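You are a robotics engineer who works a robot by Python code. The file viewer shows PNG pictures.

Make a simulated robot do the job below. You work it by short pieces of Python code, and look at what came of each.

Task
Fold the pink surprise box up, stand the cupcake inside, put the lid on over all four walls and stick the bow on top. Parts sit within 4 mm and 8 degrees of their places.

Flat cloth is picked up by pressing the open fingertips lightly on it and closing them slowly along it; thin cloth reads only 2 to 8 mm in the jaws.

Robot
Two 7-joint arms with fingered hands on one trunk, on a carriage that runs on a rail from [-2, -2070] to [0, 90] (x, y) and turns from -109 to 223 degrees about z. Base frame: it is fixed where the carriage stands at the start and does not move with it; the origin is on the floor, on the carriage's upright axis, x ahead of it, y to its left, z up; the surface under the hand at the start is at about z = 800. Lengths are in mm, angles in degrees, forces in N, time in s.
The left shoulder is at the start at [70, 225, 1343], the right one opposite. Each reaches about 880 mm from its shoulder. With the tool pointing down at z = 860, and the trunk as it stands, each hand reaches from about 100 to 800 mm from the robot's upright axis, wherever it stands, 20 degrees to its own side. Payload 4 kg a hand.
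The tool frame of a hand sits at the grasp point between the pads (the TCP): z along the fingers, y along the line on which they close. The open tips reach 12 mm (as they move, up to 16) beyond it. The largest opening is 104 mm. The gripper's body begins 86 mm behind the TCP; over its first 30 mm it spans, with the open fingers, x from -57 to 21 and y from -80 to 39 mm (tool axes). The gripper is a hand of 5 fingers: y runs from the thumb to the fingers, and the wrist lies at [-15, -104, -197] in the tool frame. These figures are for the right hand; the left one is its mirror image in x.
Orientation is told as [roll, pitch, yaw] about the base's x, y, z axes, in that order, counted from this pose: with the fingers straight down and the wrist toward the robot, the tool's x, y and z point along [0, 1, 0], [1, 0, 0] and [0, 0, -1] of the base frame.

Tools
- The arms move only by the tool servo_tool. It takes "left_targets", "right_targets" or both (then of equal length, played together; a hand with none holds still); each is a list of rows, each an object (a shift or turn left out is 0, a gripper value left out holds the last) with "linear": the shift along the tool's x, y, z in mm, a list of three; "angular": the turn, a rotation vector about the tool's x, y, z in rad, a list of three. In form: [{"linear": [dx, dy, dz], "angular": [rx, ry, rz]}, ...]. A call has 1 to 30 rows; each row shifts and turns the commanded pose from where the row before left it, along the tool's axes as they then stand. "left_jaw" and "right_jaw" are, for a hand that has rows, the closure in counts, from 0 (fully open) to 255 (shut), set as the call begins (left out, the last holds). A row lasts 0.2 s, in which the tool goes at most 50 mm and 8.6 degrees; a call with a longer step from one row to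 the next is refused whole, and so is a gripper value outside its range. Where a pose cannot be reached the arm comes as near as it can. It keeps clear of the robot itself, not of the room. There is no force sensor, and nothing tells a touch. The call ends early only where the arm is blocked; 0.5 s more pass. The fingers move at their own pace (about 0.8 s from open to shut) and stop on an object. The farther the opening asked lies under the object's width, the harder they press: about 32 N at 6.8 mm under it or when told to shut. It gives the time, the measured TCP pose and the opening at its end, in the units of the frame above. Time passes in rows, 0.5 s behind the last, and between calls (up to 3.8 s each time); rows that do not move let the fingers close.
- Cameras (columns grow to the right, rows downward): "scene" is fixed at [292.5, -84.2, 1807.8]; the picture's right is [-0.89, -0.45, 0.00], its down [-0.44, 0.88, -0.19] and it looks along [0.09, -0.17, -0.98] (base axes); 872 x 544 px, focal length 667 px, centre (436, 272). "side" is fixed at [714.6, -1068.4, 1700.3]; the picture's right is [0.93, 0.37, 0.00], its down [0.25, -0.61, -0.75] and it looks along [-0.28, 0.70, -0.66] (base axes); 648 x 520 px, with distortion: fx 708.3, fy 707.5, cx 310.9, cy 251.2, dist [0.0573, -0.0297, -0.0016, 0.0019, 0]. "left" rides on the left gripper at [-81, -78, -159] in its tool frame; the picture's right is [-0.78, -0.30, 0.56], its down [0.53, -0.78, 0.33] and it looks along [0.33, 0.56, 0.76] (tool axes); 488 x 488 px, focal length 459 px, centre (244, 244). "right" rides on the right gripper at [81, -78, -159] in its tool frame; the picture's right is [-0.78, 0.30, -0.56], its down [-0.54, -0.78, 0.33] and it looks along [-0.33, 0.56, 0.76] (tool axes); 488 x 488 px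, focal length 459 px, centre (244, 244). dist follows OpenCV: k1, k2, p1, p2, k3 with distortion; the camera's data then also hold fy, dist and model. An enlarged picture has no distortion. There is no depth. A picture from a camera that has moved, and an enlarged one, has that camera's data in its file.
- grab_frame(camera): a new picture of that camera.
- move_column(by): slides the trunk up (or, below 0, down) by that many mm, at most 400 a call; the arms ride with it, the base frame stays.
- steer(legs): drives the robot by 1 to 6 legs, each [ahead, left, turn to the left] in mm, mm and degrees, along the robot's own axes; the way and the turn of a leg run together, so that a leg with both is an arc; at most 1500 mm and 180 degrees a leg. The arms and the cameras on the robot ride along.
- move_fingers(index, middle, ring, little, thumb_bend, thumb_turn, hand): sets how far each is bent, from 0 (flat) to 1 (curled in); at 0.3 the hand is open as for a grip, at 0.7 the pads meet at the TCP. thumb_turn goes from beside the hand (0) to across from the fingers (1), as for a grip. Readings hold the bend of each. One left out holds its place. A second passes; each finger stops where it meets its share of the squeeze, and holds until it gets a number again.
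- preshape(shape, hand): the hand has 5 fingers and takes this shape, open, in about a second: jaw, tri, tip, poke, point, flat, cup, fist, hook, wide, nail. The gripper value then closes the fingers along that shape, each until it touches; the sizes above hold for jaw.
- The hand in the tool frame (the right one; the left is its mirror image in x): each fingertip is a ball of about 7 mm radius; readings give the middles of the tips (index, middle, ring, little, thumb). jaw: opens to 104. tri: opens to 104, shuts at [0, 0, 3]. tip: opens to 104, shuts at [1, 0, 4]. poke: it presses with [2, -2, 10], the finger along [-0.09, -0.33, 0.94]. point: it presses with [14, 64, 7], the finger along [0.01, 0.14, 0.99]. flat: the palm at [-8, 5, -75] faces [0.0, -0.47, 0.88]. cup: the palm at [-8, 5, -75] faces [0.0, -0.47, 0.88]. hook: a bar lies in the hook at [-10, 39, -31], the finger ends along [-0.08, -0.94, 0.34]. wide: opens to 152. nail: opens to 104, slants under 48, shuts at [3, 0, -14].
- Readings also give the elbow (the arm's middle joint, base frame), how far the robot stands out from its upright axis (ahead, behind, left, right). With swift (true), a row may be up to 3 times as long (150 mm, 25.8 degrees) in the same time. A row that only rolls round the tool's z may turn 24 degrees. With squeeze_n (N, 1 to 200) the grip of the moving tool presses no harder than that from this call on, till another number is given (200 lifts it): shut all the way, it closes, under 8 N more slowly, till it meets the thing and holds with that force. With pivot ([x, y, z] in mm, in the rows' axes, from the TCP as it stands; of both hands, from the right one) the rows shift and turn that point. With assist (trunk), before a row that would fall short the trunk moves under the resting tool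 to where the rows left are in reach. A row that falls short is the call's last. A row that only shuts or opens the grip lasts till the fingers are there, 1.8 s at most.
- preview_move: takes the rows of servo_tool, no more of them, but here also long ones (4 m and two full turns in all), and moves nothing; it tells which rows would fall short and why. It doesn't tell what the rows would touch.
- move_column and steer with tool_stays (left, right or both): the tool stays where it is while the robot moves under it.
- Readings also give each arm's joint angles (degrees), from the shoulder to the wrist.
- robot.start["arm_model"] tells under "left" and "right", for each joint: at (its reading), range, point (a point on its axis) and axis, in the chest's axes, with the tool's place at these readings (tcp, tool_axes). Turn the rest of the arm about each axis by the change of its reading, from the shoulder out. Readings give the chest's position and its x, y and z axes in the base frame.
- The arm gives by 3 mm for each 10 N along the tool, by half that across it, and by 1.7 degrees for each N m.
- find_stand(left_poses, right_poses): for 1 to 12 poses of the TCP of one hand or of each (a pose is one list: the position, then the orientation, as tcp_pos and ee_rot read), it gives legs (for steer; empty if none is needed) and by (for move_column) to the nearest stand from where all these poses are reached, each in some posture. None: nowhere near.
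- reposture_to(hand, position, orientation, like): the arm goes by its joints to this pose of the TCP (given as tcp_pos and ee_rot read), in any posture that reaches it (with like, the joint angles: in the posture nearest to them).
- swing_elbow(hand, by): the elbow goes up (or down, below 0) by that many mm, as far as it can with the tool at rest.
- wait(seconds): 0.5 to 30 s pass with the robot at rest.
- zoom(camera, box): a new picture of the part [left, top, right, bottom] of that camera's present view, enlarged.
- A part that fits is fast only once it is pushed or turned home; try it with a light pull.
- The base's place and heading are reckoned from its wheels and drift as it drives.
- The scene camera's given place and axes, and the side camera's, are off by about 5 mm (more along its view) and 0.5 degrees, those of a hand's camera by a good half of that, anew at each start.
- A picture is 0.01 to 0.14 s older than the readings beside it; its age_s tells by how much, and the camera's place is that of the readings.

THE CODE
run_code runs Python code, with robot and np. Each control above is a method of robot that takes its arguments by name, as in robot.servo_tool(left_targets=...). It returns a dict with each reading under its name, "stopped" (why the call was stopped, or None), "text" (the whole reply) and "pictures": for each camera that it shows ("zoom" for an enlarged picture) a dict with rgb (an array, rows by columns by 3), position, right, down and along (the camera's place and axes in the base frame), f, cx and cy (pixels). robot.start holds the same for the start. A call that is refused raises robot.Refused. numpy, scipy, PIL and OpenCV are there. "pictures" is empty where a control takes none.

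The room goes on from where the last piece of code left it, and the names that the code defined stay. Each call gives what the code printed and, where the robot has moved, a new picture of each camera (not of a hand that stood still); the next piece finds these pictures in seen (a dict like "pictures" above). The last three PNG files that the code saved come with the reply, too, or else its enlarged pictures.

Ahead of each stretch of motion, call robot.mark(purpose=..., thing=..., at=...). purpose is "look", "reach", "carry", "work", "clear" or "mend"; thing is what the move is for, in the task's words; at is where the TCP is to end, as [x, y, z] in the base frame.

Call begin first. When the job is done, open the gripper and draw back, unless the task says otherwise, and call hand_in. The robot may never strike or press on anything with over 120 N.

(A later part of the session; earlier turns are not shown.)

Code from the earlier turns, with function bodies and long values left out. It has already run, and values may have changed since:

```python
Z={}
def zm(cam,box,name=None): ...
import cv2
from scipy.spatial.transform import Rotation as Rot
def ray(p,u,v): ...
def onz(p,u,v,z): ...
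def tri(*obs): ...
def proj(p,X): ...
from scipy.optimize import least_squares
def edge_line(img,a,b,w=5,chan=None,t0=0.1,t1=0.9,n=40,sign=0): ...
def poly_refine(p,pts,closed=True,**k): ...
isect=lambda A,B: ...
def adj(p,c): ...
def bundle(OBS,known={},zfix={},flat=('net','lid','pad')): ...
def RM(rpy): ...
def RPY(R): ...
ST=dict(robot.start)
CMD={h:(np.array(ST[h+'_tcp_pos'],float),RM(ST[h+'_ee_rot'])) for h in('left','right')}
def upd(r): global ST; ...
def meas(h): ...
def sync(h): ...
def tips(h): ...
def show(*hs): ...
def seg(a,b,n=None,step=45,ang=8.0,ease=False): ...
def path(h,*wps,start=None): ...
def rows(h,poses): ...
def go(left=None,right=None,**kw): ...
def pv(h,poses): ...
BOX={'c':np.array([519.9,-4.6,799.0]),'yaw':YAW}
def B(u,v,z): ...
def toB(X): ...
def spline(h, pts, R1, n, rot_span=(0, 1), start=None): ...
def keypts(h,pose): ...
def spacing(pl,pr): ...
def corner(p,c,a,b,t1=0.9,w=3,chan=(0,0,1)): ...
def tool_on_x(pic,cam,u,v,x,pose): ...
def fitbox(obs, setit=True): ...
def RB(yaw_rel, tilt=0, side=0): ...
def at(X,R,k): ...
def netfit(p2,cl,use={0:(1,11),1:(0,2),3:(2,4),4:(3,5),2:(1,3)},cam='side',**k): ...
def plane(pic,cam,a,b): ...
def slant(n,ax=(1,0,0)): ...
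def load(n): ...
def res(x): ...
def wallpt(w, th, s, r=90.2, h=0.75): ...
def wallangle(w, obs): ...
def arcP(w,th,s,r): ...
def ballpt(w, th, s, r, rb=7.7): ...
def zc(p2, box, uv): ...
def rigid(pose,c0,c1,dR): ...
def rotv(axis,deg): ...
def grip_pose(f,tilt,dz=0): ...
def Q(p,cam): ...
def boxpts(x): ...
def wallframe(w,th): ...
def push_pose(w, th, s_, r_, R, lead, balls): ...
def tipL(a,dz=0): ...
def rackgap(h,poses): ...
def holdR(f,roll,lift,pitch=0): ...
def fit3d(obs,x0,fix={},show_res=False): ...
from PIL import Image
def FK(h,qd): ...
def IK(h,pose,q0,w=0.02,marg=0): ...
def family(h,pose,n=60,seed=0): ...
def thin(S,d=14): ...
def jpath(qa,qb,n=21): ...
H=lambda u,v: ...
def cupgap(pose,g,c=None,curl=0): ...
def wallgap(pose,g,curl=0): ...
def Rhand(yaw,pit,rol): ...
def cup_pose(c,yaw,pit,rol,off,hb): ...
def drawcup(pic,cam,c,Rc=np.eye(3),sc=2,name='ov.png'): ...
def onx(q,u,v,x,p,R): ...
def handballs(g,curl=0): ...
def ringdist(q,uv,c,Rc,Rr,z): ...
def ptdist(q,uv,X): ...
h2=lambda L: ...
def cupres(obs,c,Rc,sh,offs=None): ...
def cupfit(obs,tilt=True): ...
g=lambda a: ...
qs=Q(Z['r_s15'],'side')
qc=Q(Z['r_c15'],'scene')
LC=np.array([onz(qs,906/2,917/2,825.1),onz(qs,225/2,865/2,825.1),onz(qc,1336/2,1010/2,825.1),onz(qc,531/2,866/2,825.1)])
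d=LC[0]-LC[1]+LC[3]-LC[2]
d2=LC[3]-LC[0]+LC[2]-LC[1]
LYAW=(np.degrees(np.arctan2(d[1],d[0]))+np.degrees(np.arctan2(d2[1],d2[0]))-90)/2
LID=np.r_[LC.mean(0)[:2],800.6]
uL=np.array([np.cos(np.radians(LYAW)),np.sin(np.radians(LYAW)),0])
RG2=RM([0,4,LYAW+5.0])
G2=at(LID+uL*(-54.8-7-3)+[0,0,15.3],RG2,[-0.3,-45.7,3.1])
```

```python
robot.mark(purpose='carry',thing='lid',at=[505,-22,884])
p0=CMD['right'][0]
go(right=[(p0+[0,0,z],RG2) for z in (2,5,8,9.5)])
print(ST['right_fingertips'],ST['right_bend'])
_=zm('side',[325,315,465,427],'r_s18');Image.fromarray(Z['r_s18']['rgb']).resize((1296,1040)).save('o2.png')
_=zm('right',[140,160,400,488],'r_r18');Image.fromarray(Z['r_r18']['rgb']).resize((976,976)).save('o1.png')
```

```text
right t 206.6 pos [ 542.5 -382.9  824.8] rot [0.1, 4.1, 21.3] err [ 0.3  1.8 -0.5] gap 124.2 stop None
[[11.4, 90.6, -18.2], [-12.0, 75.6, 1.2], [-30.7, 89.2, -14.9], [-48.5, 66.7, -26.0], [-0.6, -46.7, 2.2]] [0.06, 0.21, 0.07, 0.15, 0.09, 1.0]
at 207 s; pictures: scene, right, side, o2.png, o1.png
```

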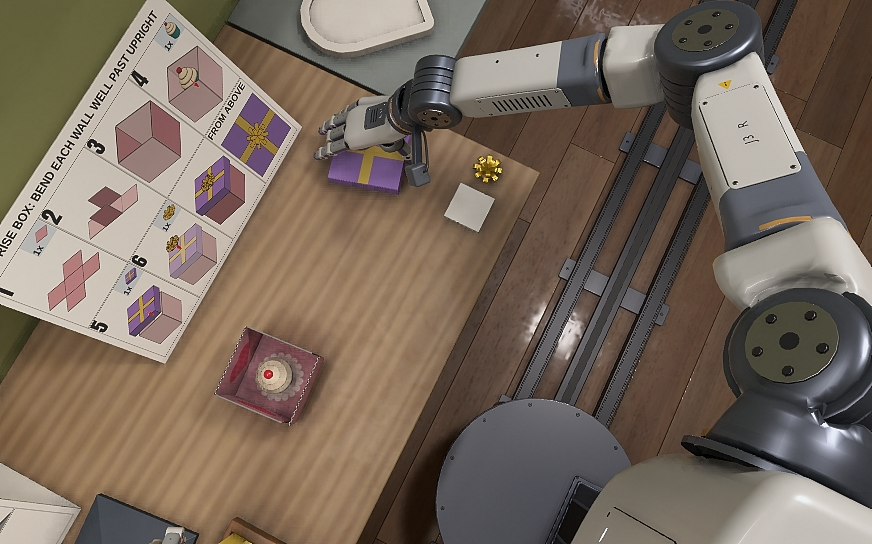

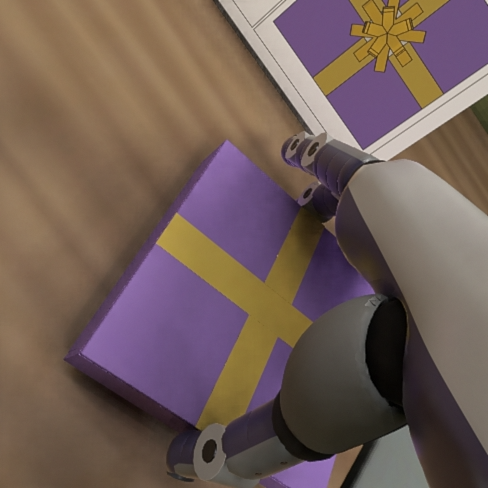

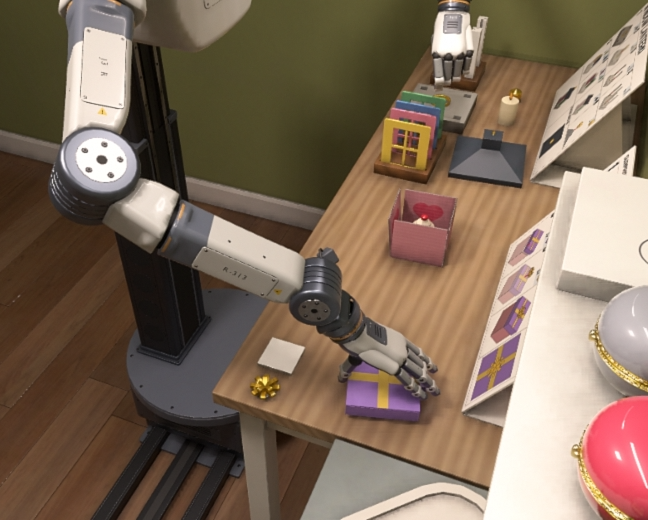

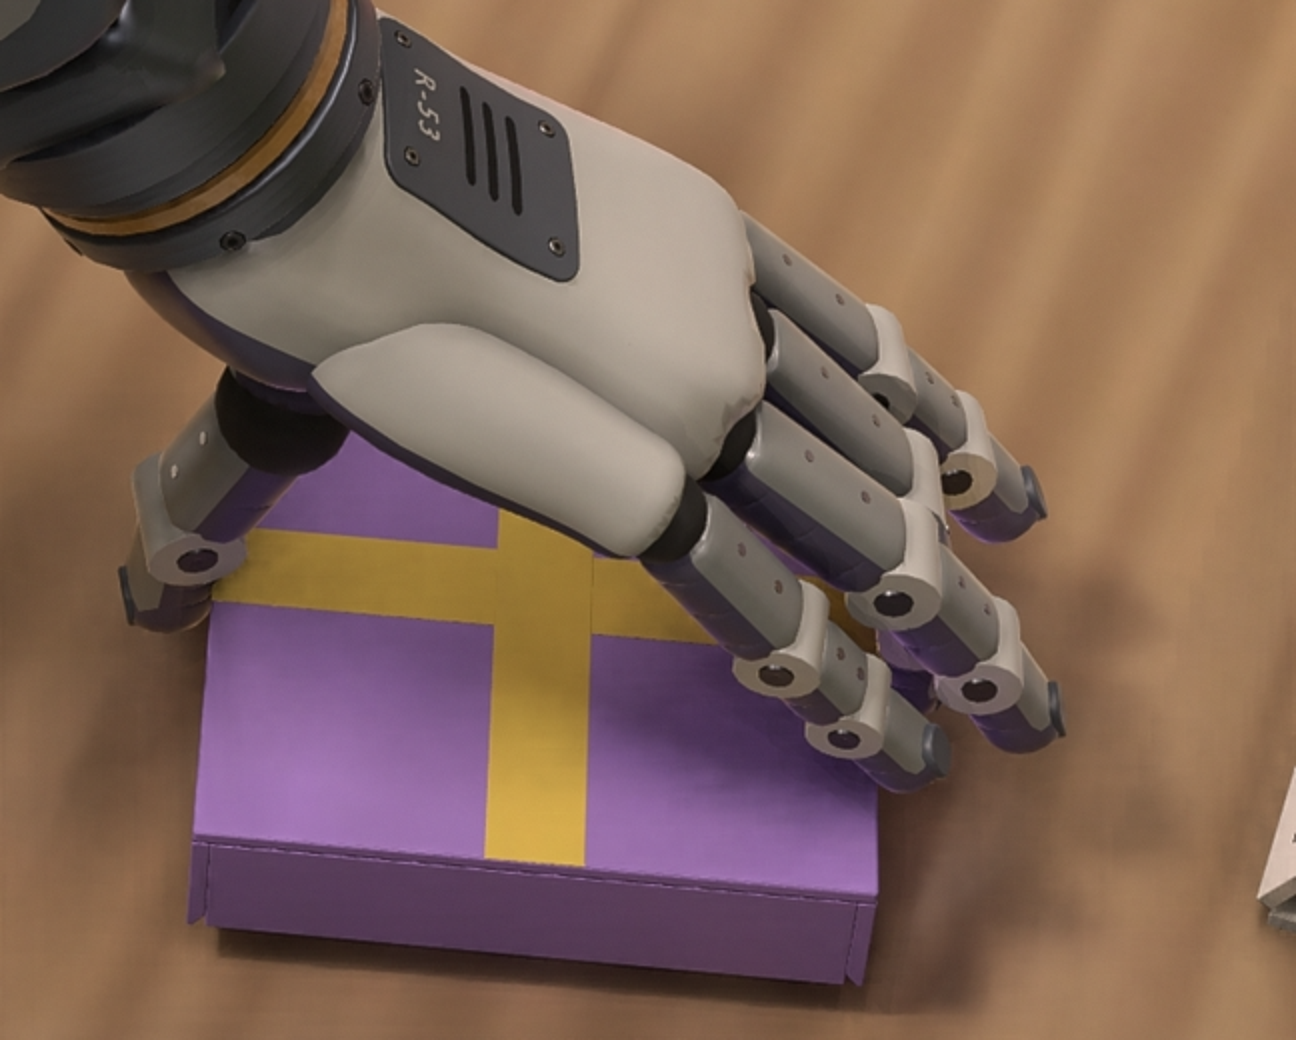

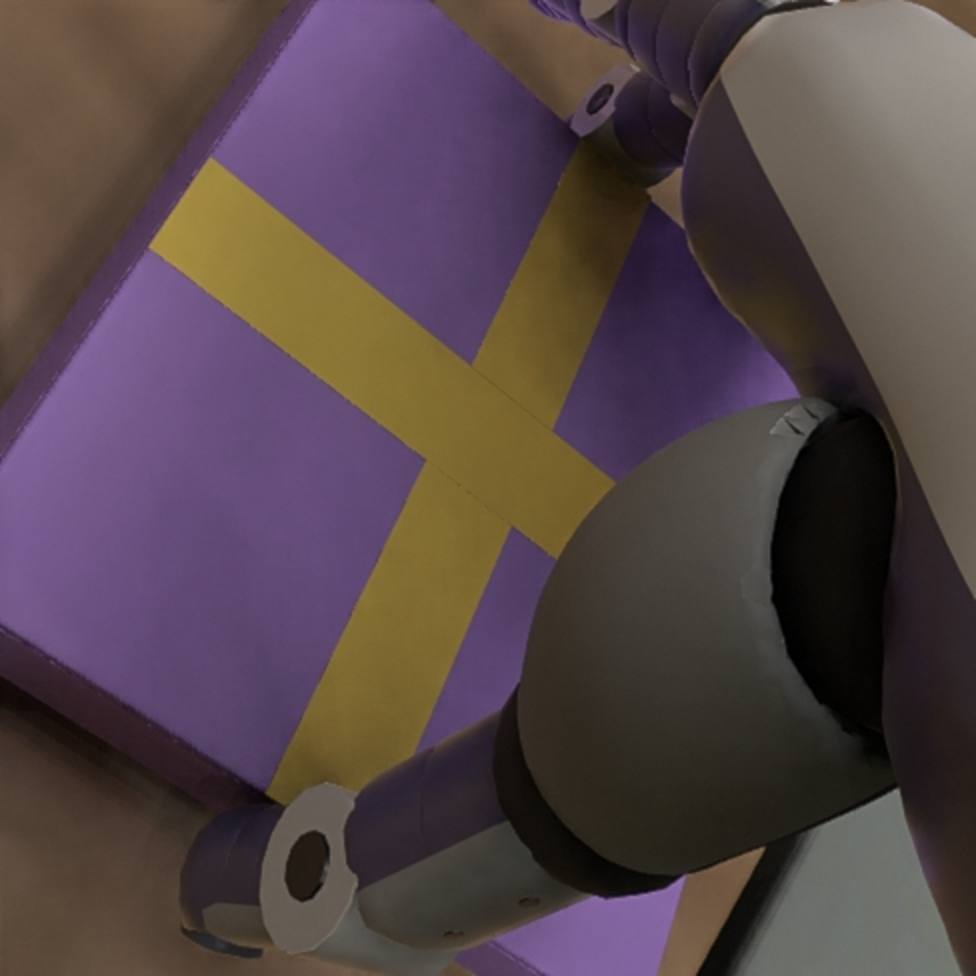

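```python
upd(robot.wait(seconds=1.0));print(ST['right_fingertips'],ST['right_bend'])
_=zm('right',[140,160,400,488],'r_r19');Image.fromarray(Z['r_r19']['rgb']).resize((976,976)).save('o1.png')
a=cv2.cvtColor(Z['r_r18']['rgb'],cv2.COLOR_RGB2GRAY).astype(np.float32);b=cv2.cvtColor(Z['r_r19']['rgb'],cv2.COLOR_RGB2GRAY).astype(np.float32);c=cv2.cvtColor(Z['r_r17']['rgb'],cv2.COLOR_RGB2GRAY).astype(np.float32)
for nm_,(x0,y0,x1,y1) in dict(cross=(170,150,290,280),leftend=(60,60,140,140),thumb=(110,390,200,480),mid=(280,25,335,95)).items():
    w=cv2.createHanningWindow((x1-x0,y1-y0),cv2.CV_32F)
    print(nm_,np.round(cv2.phaseCorrelate(c[y0:y1,x0:x1],a[y0:y1,x0:x1],w)[0],2),np.round(cv2.phaseCorrelate(a[y0:y1,x0:x1],b[y0:y1,x0:x1],w)[0],2))
```

```text
[[11.4, 90.6, -18.2], [-12.0, 75.6, 1.2], [-30.7, 89.2, -14.9], [-48.5, 66.7, -26.0], [-0.6, -46.7, 2.2]] [0.06, 0.21, 0.07, 0.15, 0.09, 1.0]
cross [-1.6  2.5] [-0.   0.4]
leftend [-3.   2.5] [-0.   0.1]
thumb [-0.5  2.3] [-0.  -0.1]
mid [-2.4  1. ] [-0.  -0.1]
at 208 s; pictures: scene, side, o1.png
```

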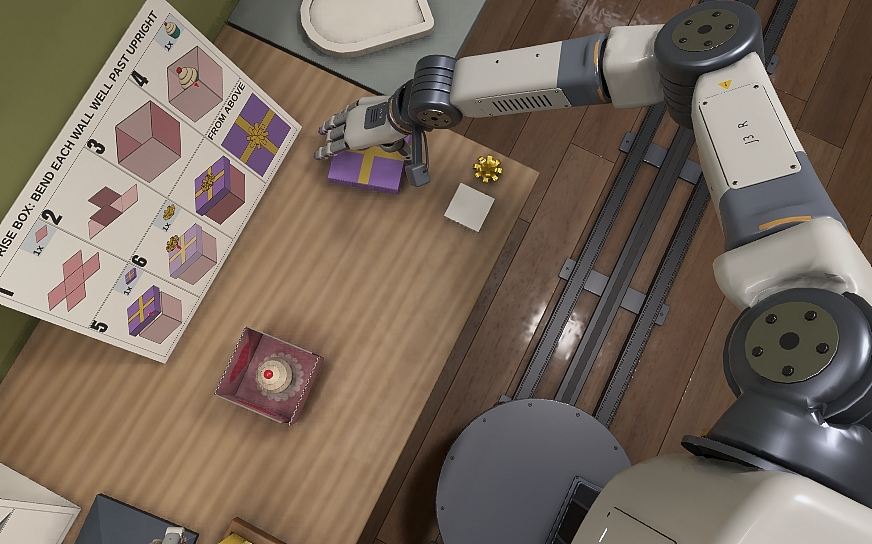

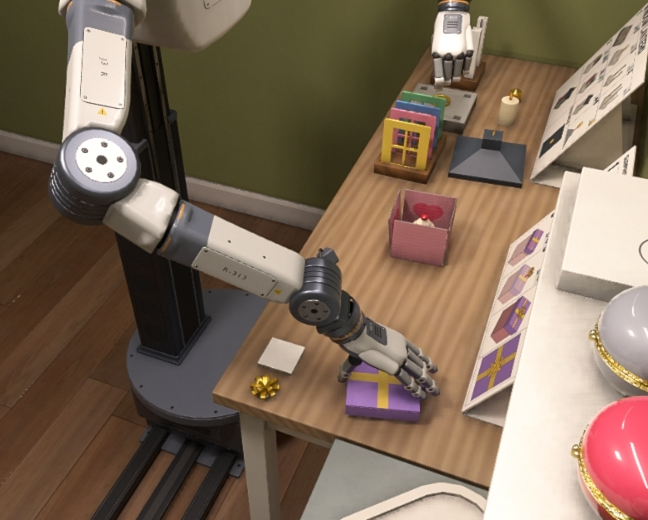

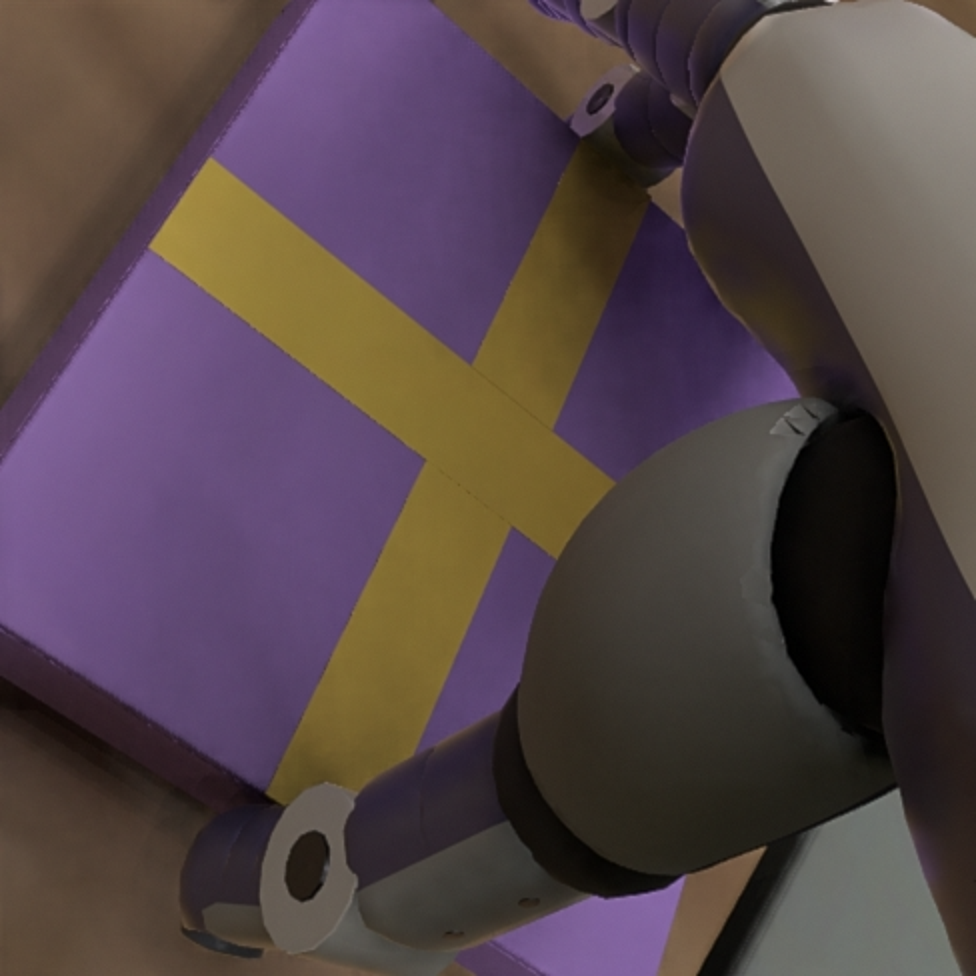

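```python
HL=54.8
def lidfit(obs,c0,R0l,verbose=True):
    def res(x):
        Rl=Rot.from_rotvec(np.radians(x[3:])).as_matrix()@R0l
        return np.concatenate([ptdist(q,np.array(uv),c0+x[:3]+Rl@np.array(P_,float)) for q,P_,uv in obs])
    s=least_squares(res,np.zeros(6),loss='soft_l1');Rl=Rot.from_rotvec(np.radians(s.x[3:])).as_matrix()@R0l
    if verbose:print('lid',(c0+s.x[:3]).round(1),Rot.from_matrix(Rl).as_euler('xyz',degrees=True).round(1),'res',np.linalg.norm(s.fun.reshape(-1,2),axis=1).round(1))
    return c0+s.x[:3],Rl
def ob(q,L_): return [(q,P_,h2([uv])[0]) for P_,uv in L_]
qs=Q(Z['r_s18'],'side');qr=Q(Z['r_r19'],'right')
o_s=ob(qs,[((-HL,-HL,0),(194,835)),((HL,-HL,0),(878,895)),((-HL,-HL,-24.3),(188,921)),((HL,-HL,-24.3),(862,984)),((-8,-HL,0),(485,859)),((8,-HL,0),(585,866)),((-8,-8,0),(494,624)),((8,-8,0),(591,634)),((-8,8,0),(498,547)),((-HL,-8,0),(212,602))])
o_r=ob(qr,[((8,HL,0),(211,158)),((-8,HL,0),(149,248)),((8,8,0),(471,364)),((-8,8,0),(426,460)),((8,-8,0),(553,429)),((-8,-8,0),(511,527)),((HL,-8,0),(651,202)),((-HL,8,0),(268,795))])
cL,RL_=lidfit(o_s+o_r,np.array([557,-385,833.]),rotv([0,0,1],16))
lidfit(o_r,cL,RL_)
p,R=meas('right');KLID=R.T@(cL-p);RLID=R.T@RL_;print(KLID)
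def lidpose(u,v,z,tilt,yaw=0,roll=0):
    Rl=rotv([0,0,1],BOX['yaw']+yaw)@rotv([0,1,0],-tilt)@rotv([1,0,0],roll);return B(u,v,z),Rl
def hand_for(lp): Rh=lp[1]@RLID.T;return (lp[0]-Rh@KLID,Rh)
BOX['c']=np.array([521.0,-19.9,800.4])
hovB=hand_for(lidpose(-8,0,91+24.3+14,6))
p0=CMD['right'][0]
pr=spline('right',[p0+[0,0,70],p0+[-20,120,115],hovB[0]+[0,-90,28],hovB[0]+[0,-15,22],hovB[0]],hovB[1],18,rot_span=(0.15,0.9))
for q in pr:
    c=q[0]+q[1]@KLID;Rl=q[1]@RLID;cs_=toB(np.array([c+Rl@[a*HL,b*HL,-24.3] for a in(-1,1) for b in(-1,1)]))
    print(q[0].round(0),np.round(RPY(q[1]),0),'rim v max',cs_[:,1].max().round(),'z min',cs_[:,2].min().round())
r=robot.preview_move(right_targets=rows('right',pr+path('right',hand_for(lidpose(0,0,93,0)),start=hovB)));print(r['text'][:200])
```

```text
lid [ 557.2 -387.   835. ] [ 0.   0.9 16.2] res [0.4 0.2 0.6 0.2 0.1 0.3 0.6 0.4 0.9 0.4 0.3 0.1 0.1 0.4 0.2 0.8 1.4 0.6]
lid [ 556.7 -387.3  834.9] [-0.2  1.3 15.5] res [0.1 0.1 0.4 0.1 0.5 0.3 0.4 0.3]
[ -9.2  11.7 -11.2]
[ 542. -384.  836.] [-0.  4. 21.] rim v max -305.0 z min 20.0
[ 541. -376.  855.] [-0.  4. 21.] rim v max -297.0 z min 39.0
[ 538. -358.  874.] [-0.  4. 21.] rim v max -280.0 z min 58.0
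[ 535. -337.  888.] [-0.  4. 20.] rim v max -259.0 z min 73.0
[ 531. -314.  900.] [-0.  3. 20.] rim v max -237.0 z min 85.0
[ 528. -290.  909.] [-0.  2. 19.] rim v max -213.0 z min 94.0
[ 525. -266.  916.] [-0.  2. 18.] rim v max -190.0 z min 101.0
[ 521. -241.  922.] [-0.  1. 17.] rim v max -165.0 z min 107.0
[ 518. -215.  927.] [-0.  1. 16.] rim v max -141.0 z min 111.0
[ 515. -190.  931.] [-0.  0. 15.] rim v max -116.0 z min 114.0
[ 512. -164.  934.] [-0. -0. 14.] rim v max -92.0 z min 117.0
[ 509. -139.  936.] [-1. -1. 13.] rim v max -67.0 z min 118.0
[ 507. -113.  937.] [-1. -1. 12.] rim v max -42.0 z min 119.0
[504. -87. 936.] [-1. -2. 11.] rim v max -17.0 z min 118.0
[502. -61. 935.] [-1. -3. 10.] rim v max 7.0 z min 116.0
[501. -36. 930.] [-1. -3. 10.] rim v max 33.0 z min 112.0
[501. -20. 924.] [-1. -3. 10.] rim v max 48.0 z min 105.0
[501. -14. 918.] [-1. -3. 10.] rim v max 55.0 z min 99.0
every row is in reach
right fingertips at the last pose, as now bent (base frame): [[595.0, 14.0, 896.0], [583.0, -11.0, 878.0], [601.0, -28.0, 893.0], [583.0, -49.0, 905.0], [461.0, -20.0, 884.0]]
at 208 s; pictures: scene, side
```

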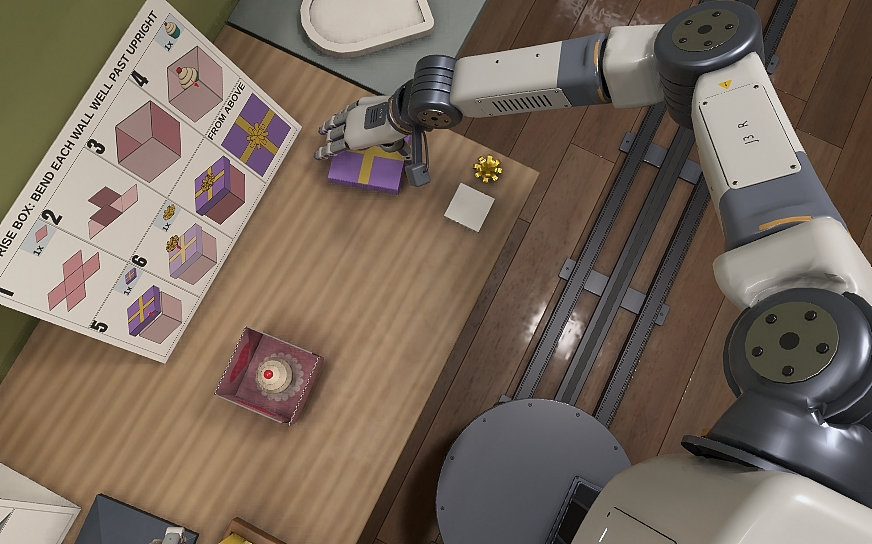

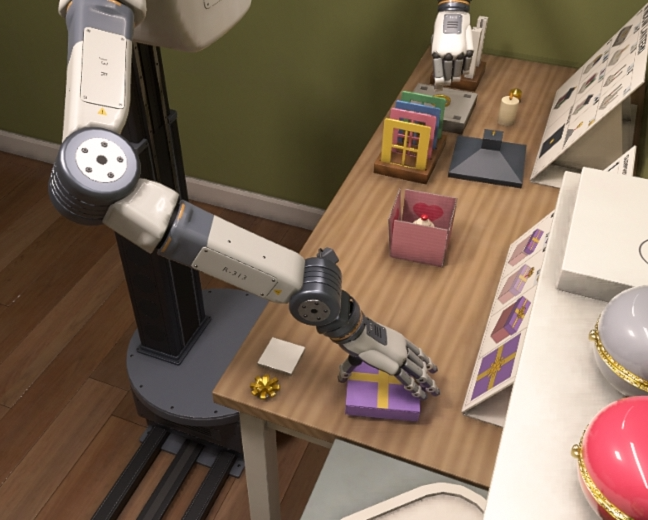

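```python
_=zm('left',[175,0,395,220],'ref_l');_=zm('side',[370,170,480,275],'ref_s');_=zm('scene',[190,318,360,432],'ref_c')
robot.mark(purpose='carry',thing='lid',at=[float(x) for x in hand_for(lidpose(0,0,93,0))[0]])
go(right=pr)
print(ST['right_fingertips'],ST['right_bend'])
_=zm('left',[175,0,395,220],'u_l');Image.fromarray(Z['u_l']['rgb']).resize((976,976)).save('o1.png')
_=zm('side',[370,170,480,275],'u_s');Image.fromarray(Z['u_s']['rgb']).resize((1296,1040)).save('o2.png')
_=zm('scene',[180,310,370,445],'u_c');Image.fromarray(Z['u_c']['rgb']).resize((1744,1088)).save('o3.png')
```

```text
right t 211.6 pos [499.3 -15.  917.9] rot [-0.6, -2.7, 9.8] err [-1.3 -1.5  0.1] gap 124.3 stop None
[[11.4, 90.6, -18.2], [-11.1, 75.2, 0.5], [-30.7, 89.2, -14.9], [-48.5, 66.7, -26.0], [-0.6, -46.7, 2.2]] [0.06, 0.21, 0.07, 0.15, 0.09, 1.0]
at 212 s; pictures: scene, right, side, o1.png, o2.png, o3.png
```

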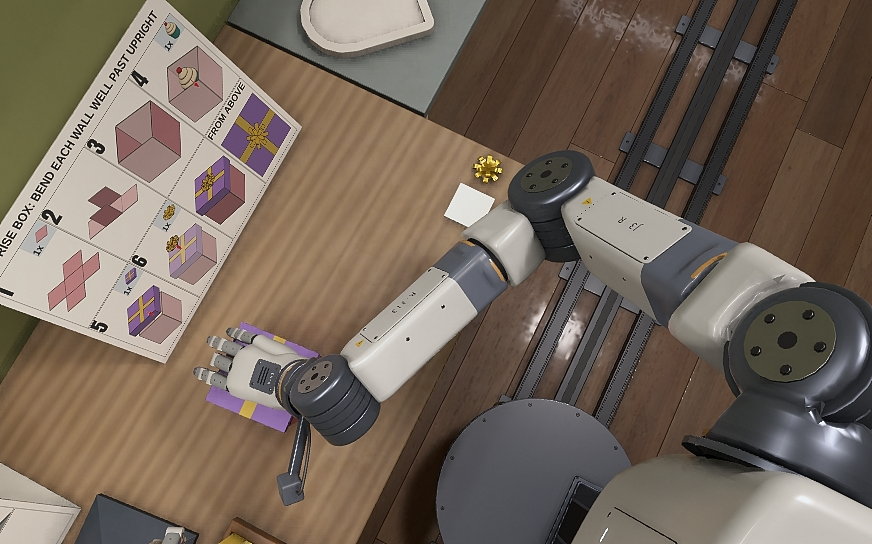

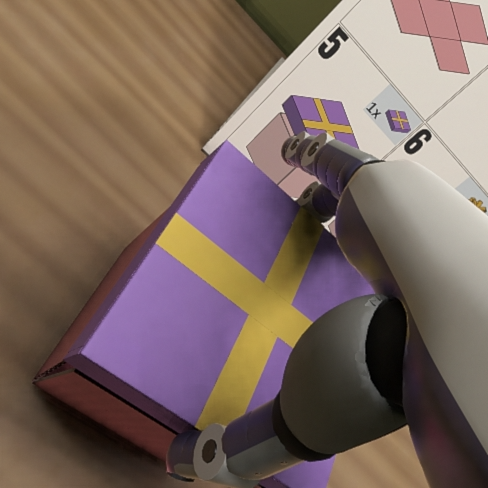

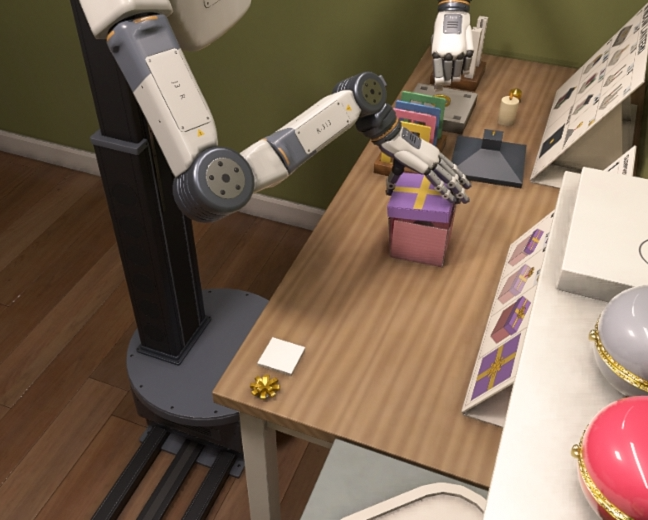

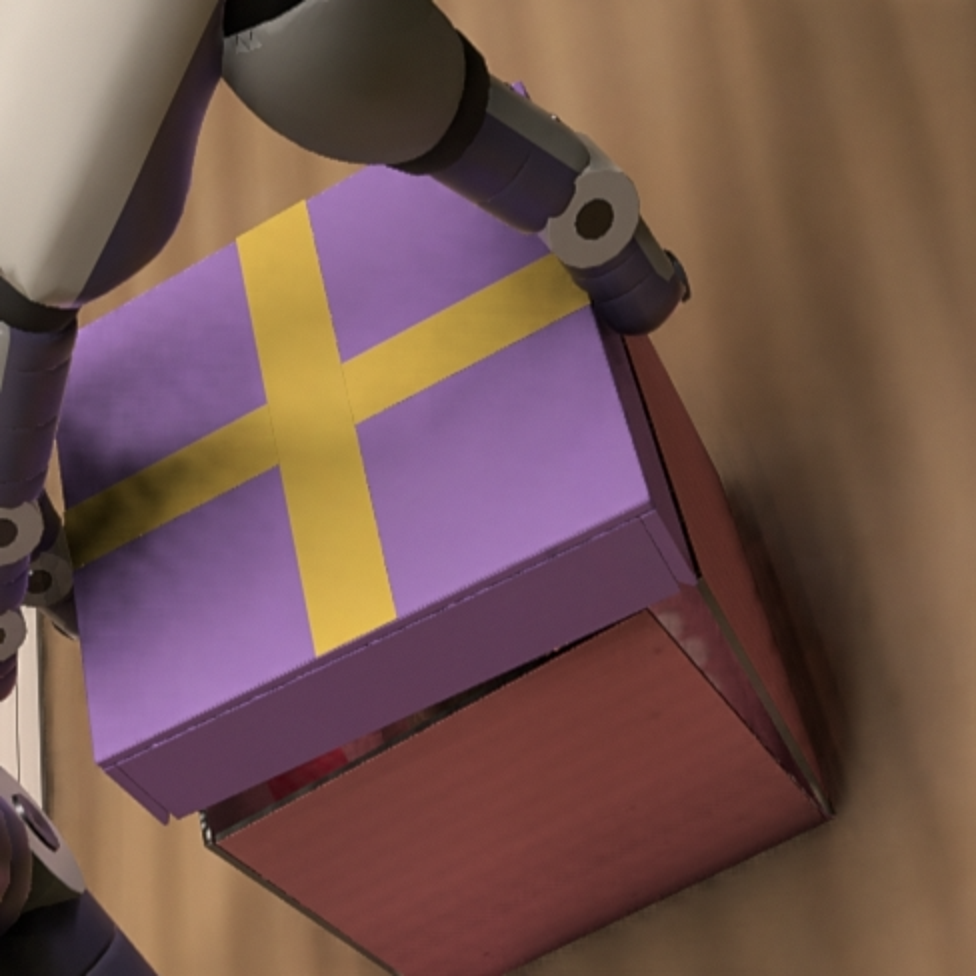

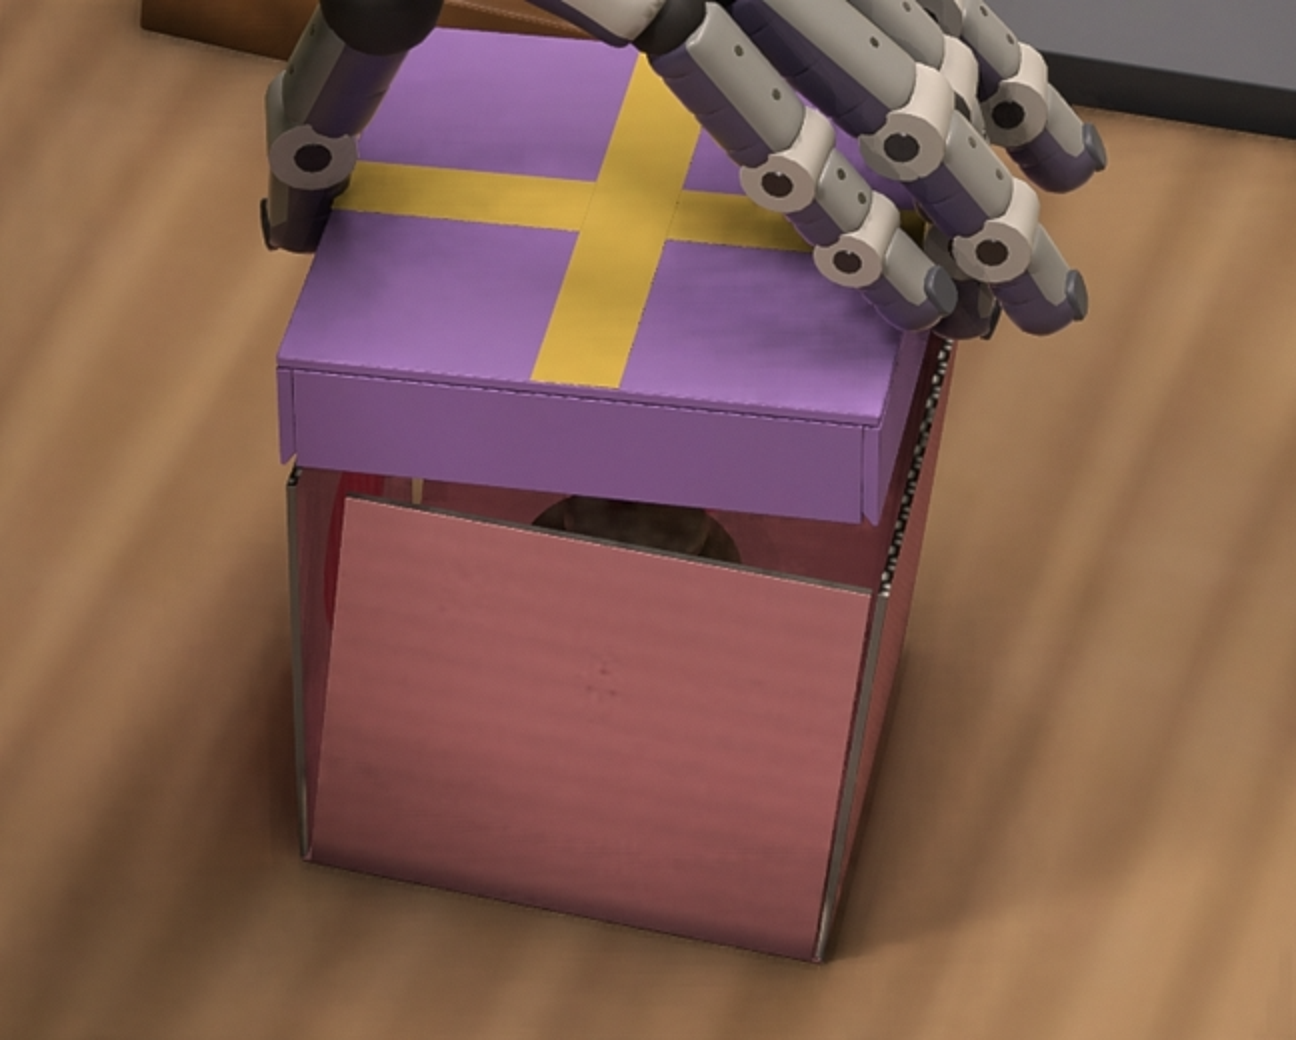

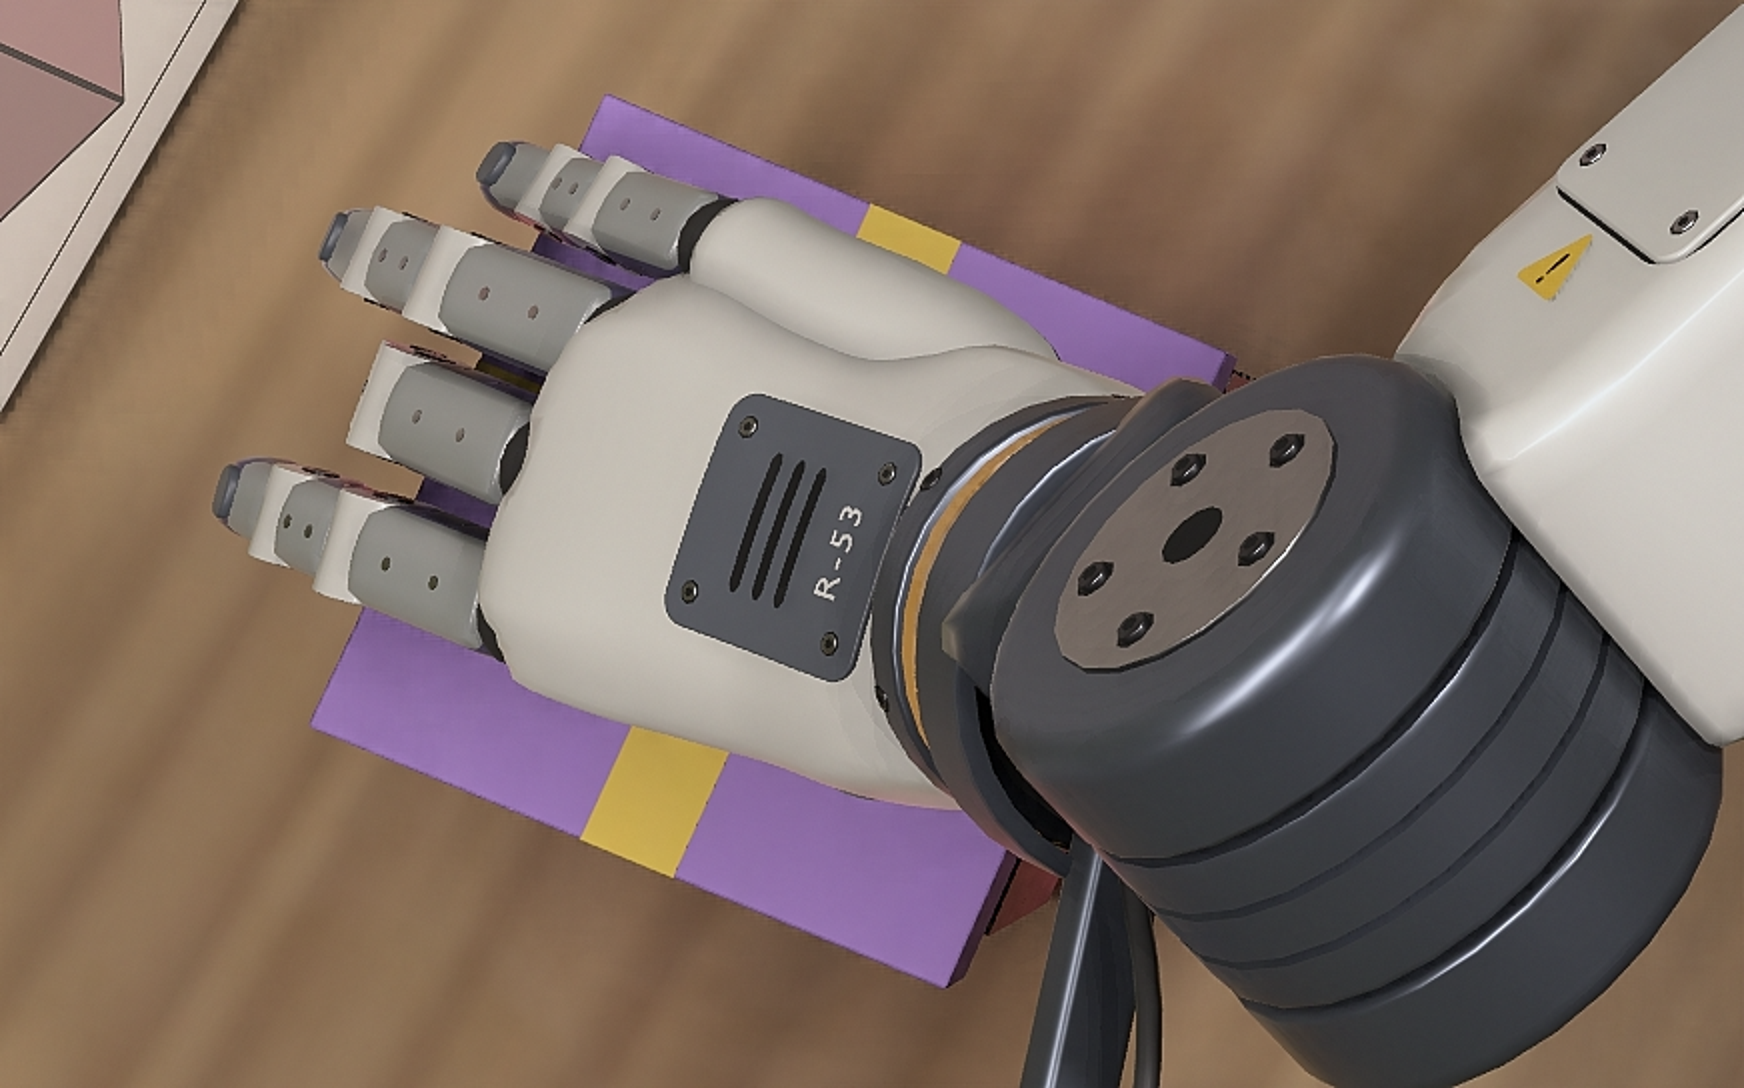

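```python
ql=Q(Z['u_l'],'left');qs=Q(Z['u_s'],'side');qc=Q(Z['u_c'],'scene');qc0=Q(Z['ref_c'],'scene')
o_c=ob(qc,[((HL,-HL,0),(607,93)),((-HL,-HL,0),(1225,353)),((-HL,HL,0),(945,988)),((HL,HL,0),(310,725)),((8,HL,0),(580,839)),((-8,HL,0),(674,878)),((8,-HL,0),(871,203)),((-8,-HL,0),(962,242))])
o_s=ob(qs,[((-HL,-HL,0),(277,357)),((HL,-HL,0),(880,418)),((-HL,-HL,-24.3),(281,464)),((HL,-HL,-24.3),(877,526)),((-8,-HL,0),(531,380)),((8,-HL,0),(619,388)),((-8,-8,0),(579,232)),((8,-8,0),(666,240)),((-8,8,0),(594,183)),((8,8,0),(680,191))])
o_l=ob(ql,[((-HL,HL,0),(649,501)),((HL,HL,0),(97,762)),((HL,HL,-24.3),(167,825)),((-HL,HL,-24.3),(697,585)),((-8,HL,0),(397,618)),((8,HL,0),(316,656)),((-8,-HL,0),(305,200)),((8,-HL,0),(236,240)),((-8,8,0),(356,425)),((8,8,0),(279,464)),((-8,-8,0),(341,364)),((8,-8,0),(268,404))])
p,R=meas('right');cP,RP_=p+R@KLID,R@RLID;print('predicted',toB(cP).round(1),Rot.from_matrix(RP_).as_euler('xyz',degrees=True).round(1))
cL,RL_=lidfit(o_c+o_s+o_l,cP,RP_);print(toB(cL).round(1))
T2=lambda q,uv:(q,*h2([uv])[0])
for nm_,o in dict(near_R=(T2(qc0,(1292,368)),T2(qs,(293,480))),right_near=(T2(qc0,(1225,337)),T2(qs,(346,496))),right_far=(T2(qc0,(610,84)),T2(qs,(871,591))),far_R=(T2(qc0,(594,77)),T2(qs,(884,594))),
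   left_near=(T2(qc0,(934,999)),T2(ql,(647,609))),left_far=(T2(qc0,(310,736)),T2(ql,(218,840))),far_L=(T2(qc0,(297,727)),T2(ql,(207,843))),botNR=(T2(qc0,(1343,383)),T2(qs,(305,860))),botNL=(T2(qc0,(1081,990)),T2(ql,(832,815)))).items():
    X,e=tri(*o);print(nm_,toB(X).round(1),e)
print('rim',toB(np.array([cL+RL_@[a*HL,b*HL,-24.3] for a in(-1,1) for b in(-1,1)])).round(1))
Image.fromarray(Z['ref_c']['rgb']).resize((1744,1088)).save('o3.png')
```

```text
predicted [ -9.4  -1.4 129.4] [-0.1 -5.9  4.7]
lid [512.1 -18.7 928.2] [ 0.2 -6.   4.3] res [0.1 0.5 0.3 0.2 0.4 0.3 0.3 0.2 0.3 0.3 0.4 0.2 0.4 0.5 0.2 0.2 0.3 0.2 0.6 1.2 1.1 0.6 0.3 0.4 0.1 0.2 0.3 0.3 0.2 0.3]
[ -8.8   1.9 127.8]
near_R [-59.1 -49.1  91.4] [0.1, 0.1]
right_near [-48.5 -49.6  90.6] [0.2, 0.2]
right_far [ 48.6 -49.7  91.2] [0.1, 0.1]
far_R [ 51.1 -49.8  91.2] [0.2, 0.2]
left_near [-48.2  50.3  90.3] [0.2, 0.2]
left_far [48.5 49.9 90.7] [0.5, 0.5]
far_L [50.8 49.5 91. ] [0.3, 0.3]
botNR [-50.  -50.1   0.1] [0.2, 0.2]
botNL [-50.2  50.1   1.8] [0.3, 0.3]
rim [[-61.1 -52.5  97.8]
 [-60.5  57.1  98.1]
 [ 47.9 -53.2 109.2]
 [ 48.5  56.4 109.5]]
at 212 s; pictures: o3.png
```

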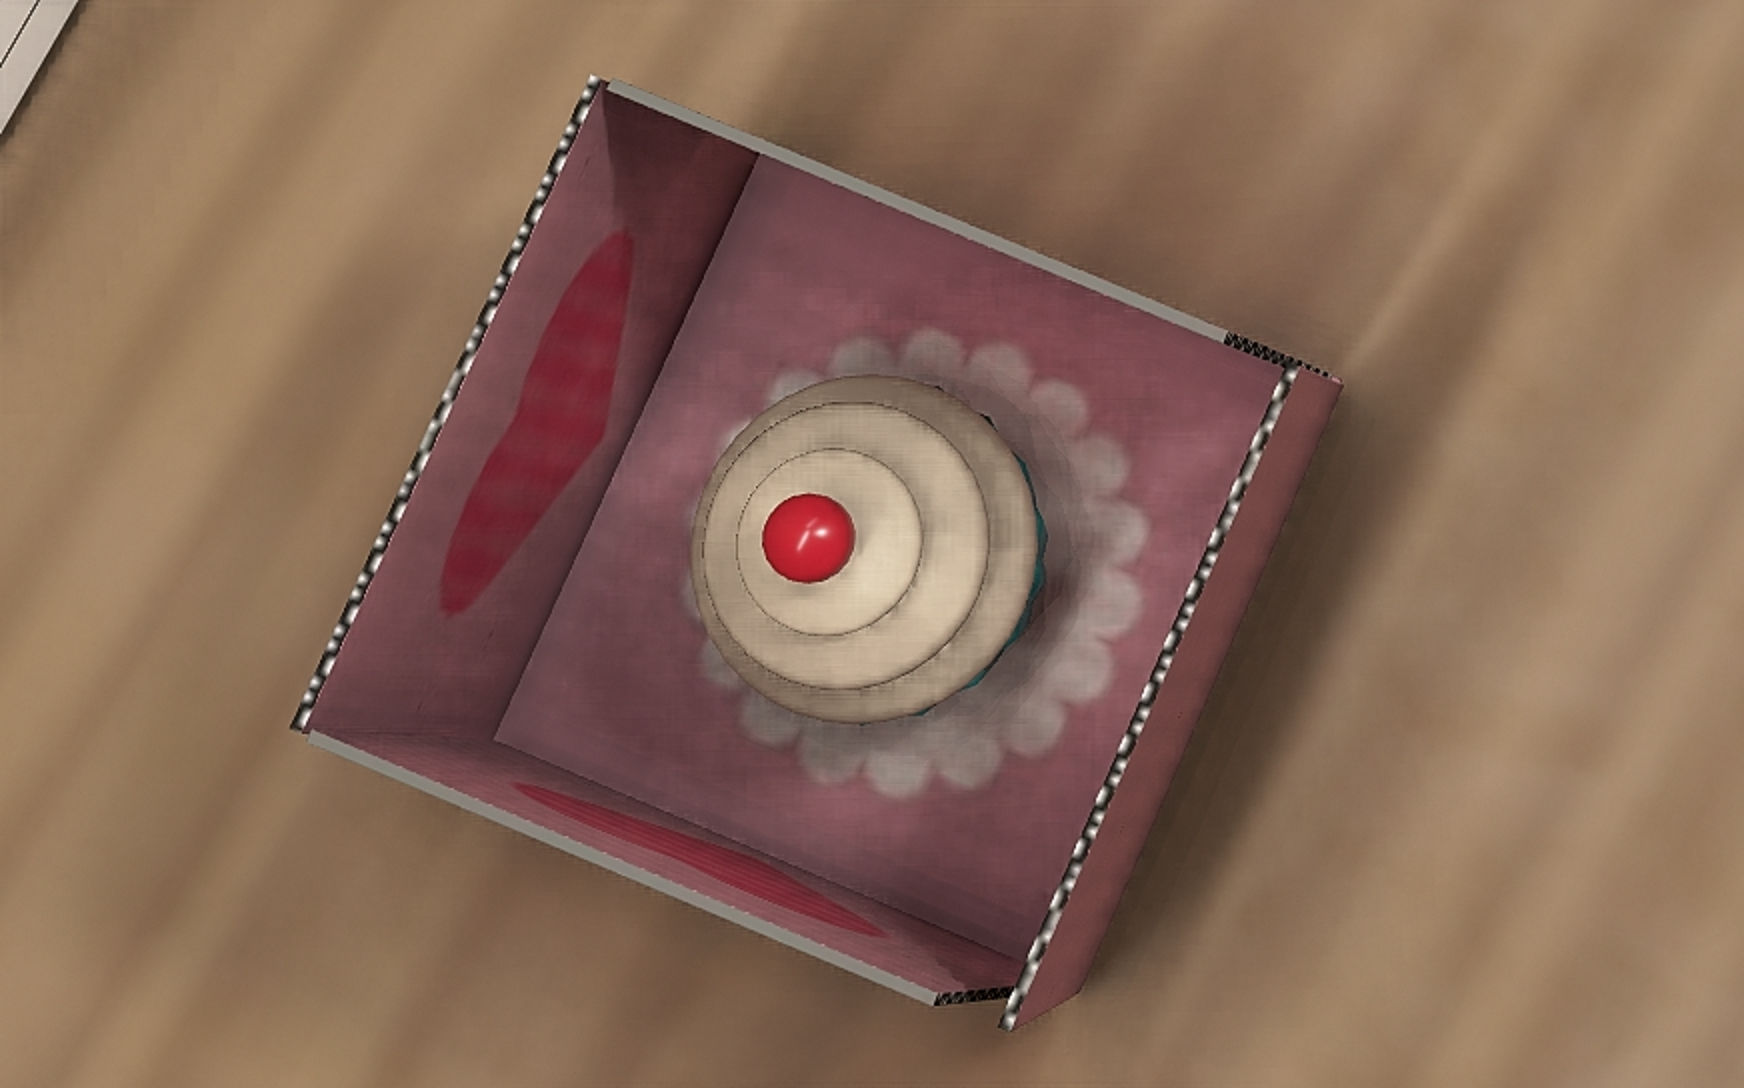

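```python
BOX['yaw']=4.55
KLID=R.T@(cL-p);RLID=R.T@RL_
def rim_pose(u_near,v,z_near,tilt):
    Rl=rotv([0,0,1],BOX['yaw'])@rotv([0,1,0],-tilt);return (B(u_near,v,z_near)-Rl@[-HL,0,-24.3],Rl)
A0=hand_for(rim_pose(-66,0.1,95,6));A1=hand_for(rim_pose(-66,0.1,84.5,6))
print(CMD['right'][0],p,A0[0],A1[0])
bias=np.array([0.0,0.4,0])
pr=path('right',(A0[0]+bias,A0[1],dict(n=2)),(A1[0]+bias,A1[1],dict(n=3,ease=True)))
robot.mark(purpose='carry',thing='lid',at=[float(x) for x in hand_for(lidpose(0,0,93,0))[0]])
go(right=pr)
p,R=meas('right');print('lid by arm',toB(p+R@KLID).round(1),toB(p+R@KLID+R@RLID@[-HL,0,-24.3]).round(1))
def lidpics(tag):
    _=zm('left',[175,0,395,220],tag+'_l');Image.fromarray(Z[tag+'_l']['rgb']).resize((976,976)).save('o1.png')
    _=zm('side',[370,170,480,275],tag+'_s');Image.fromarray(Z[tag+'_s']['rgb']).resize((1296,1040)).save('o2.png')
    _=zm('scene',[180,310,370,445],tag+'_c');Image.fromarray(Z[tag+'_c']['rgb']).resize((1744,1088)).save('o3.png')
lidpics('v')
```

```text
[500.6 -13.5 917.8] [499.3 -15.  917.9] [494.2 -17.3 915. ] [494.2 -17.3 904.5]
right t 213.1 pos [493.9 -17.4 903.3] rot [-0.5, -2.7, 9.8] err [-0.3 -0.5 -1.2] gap 124.3 stop None
lid by arm [-14.4  -0.1 113.2] [-66.4   0.3  83.3]
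at 213 s; pictures: scene, right, side, o1.png, o2.png, o3.png
```

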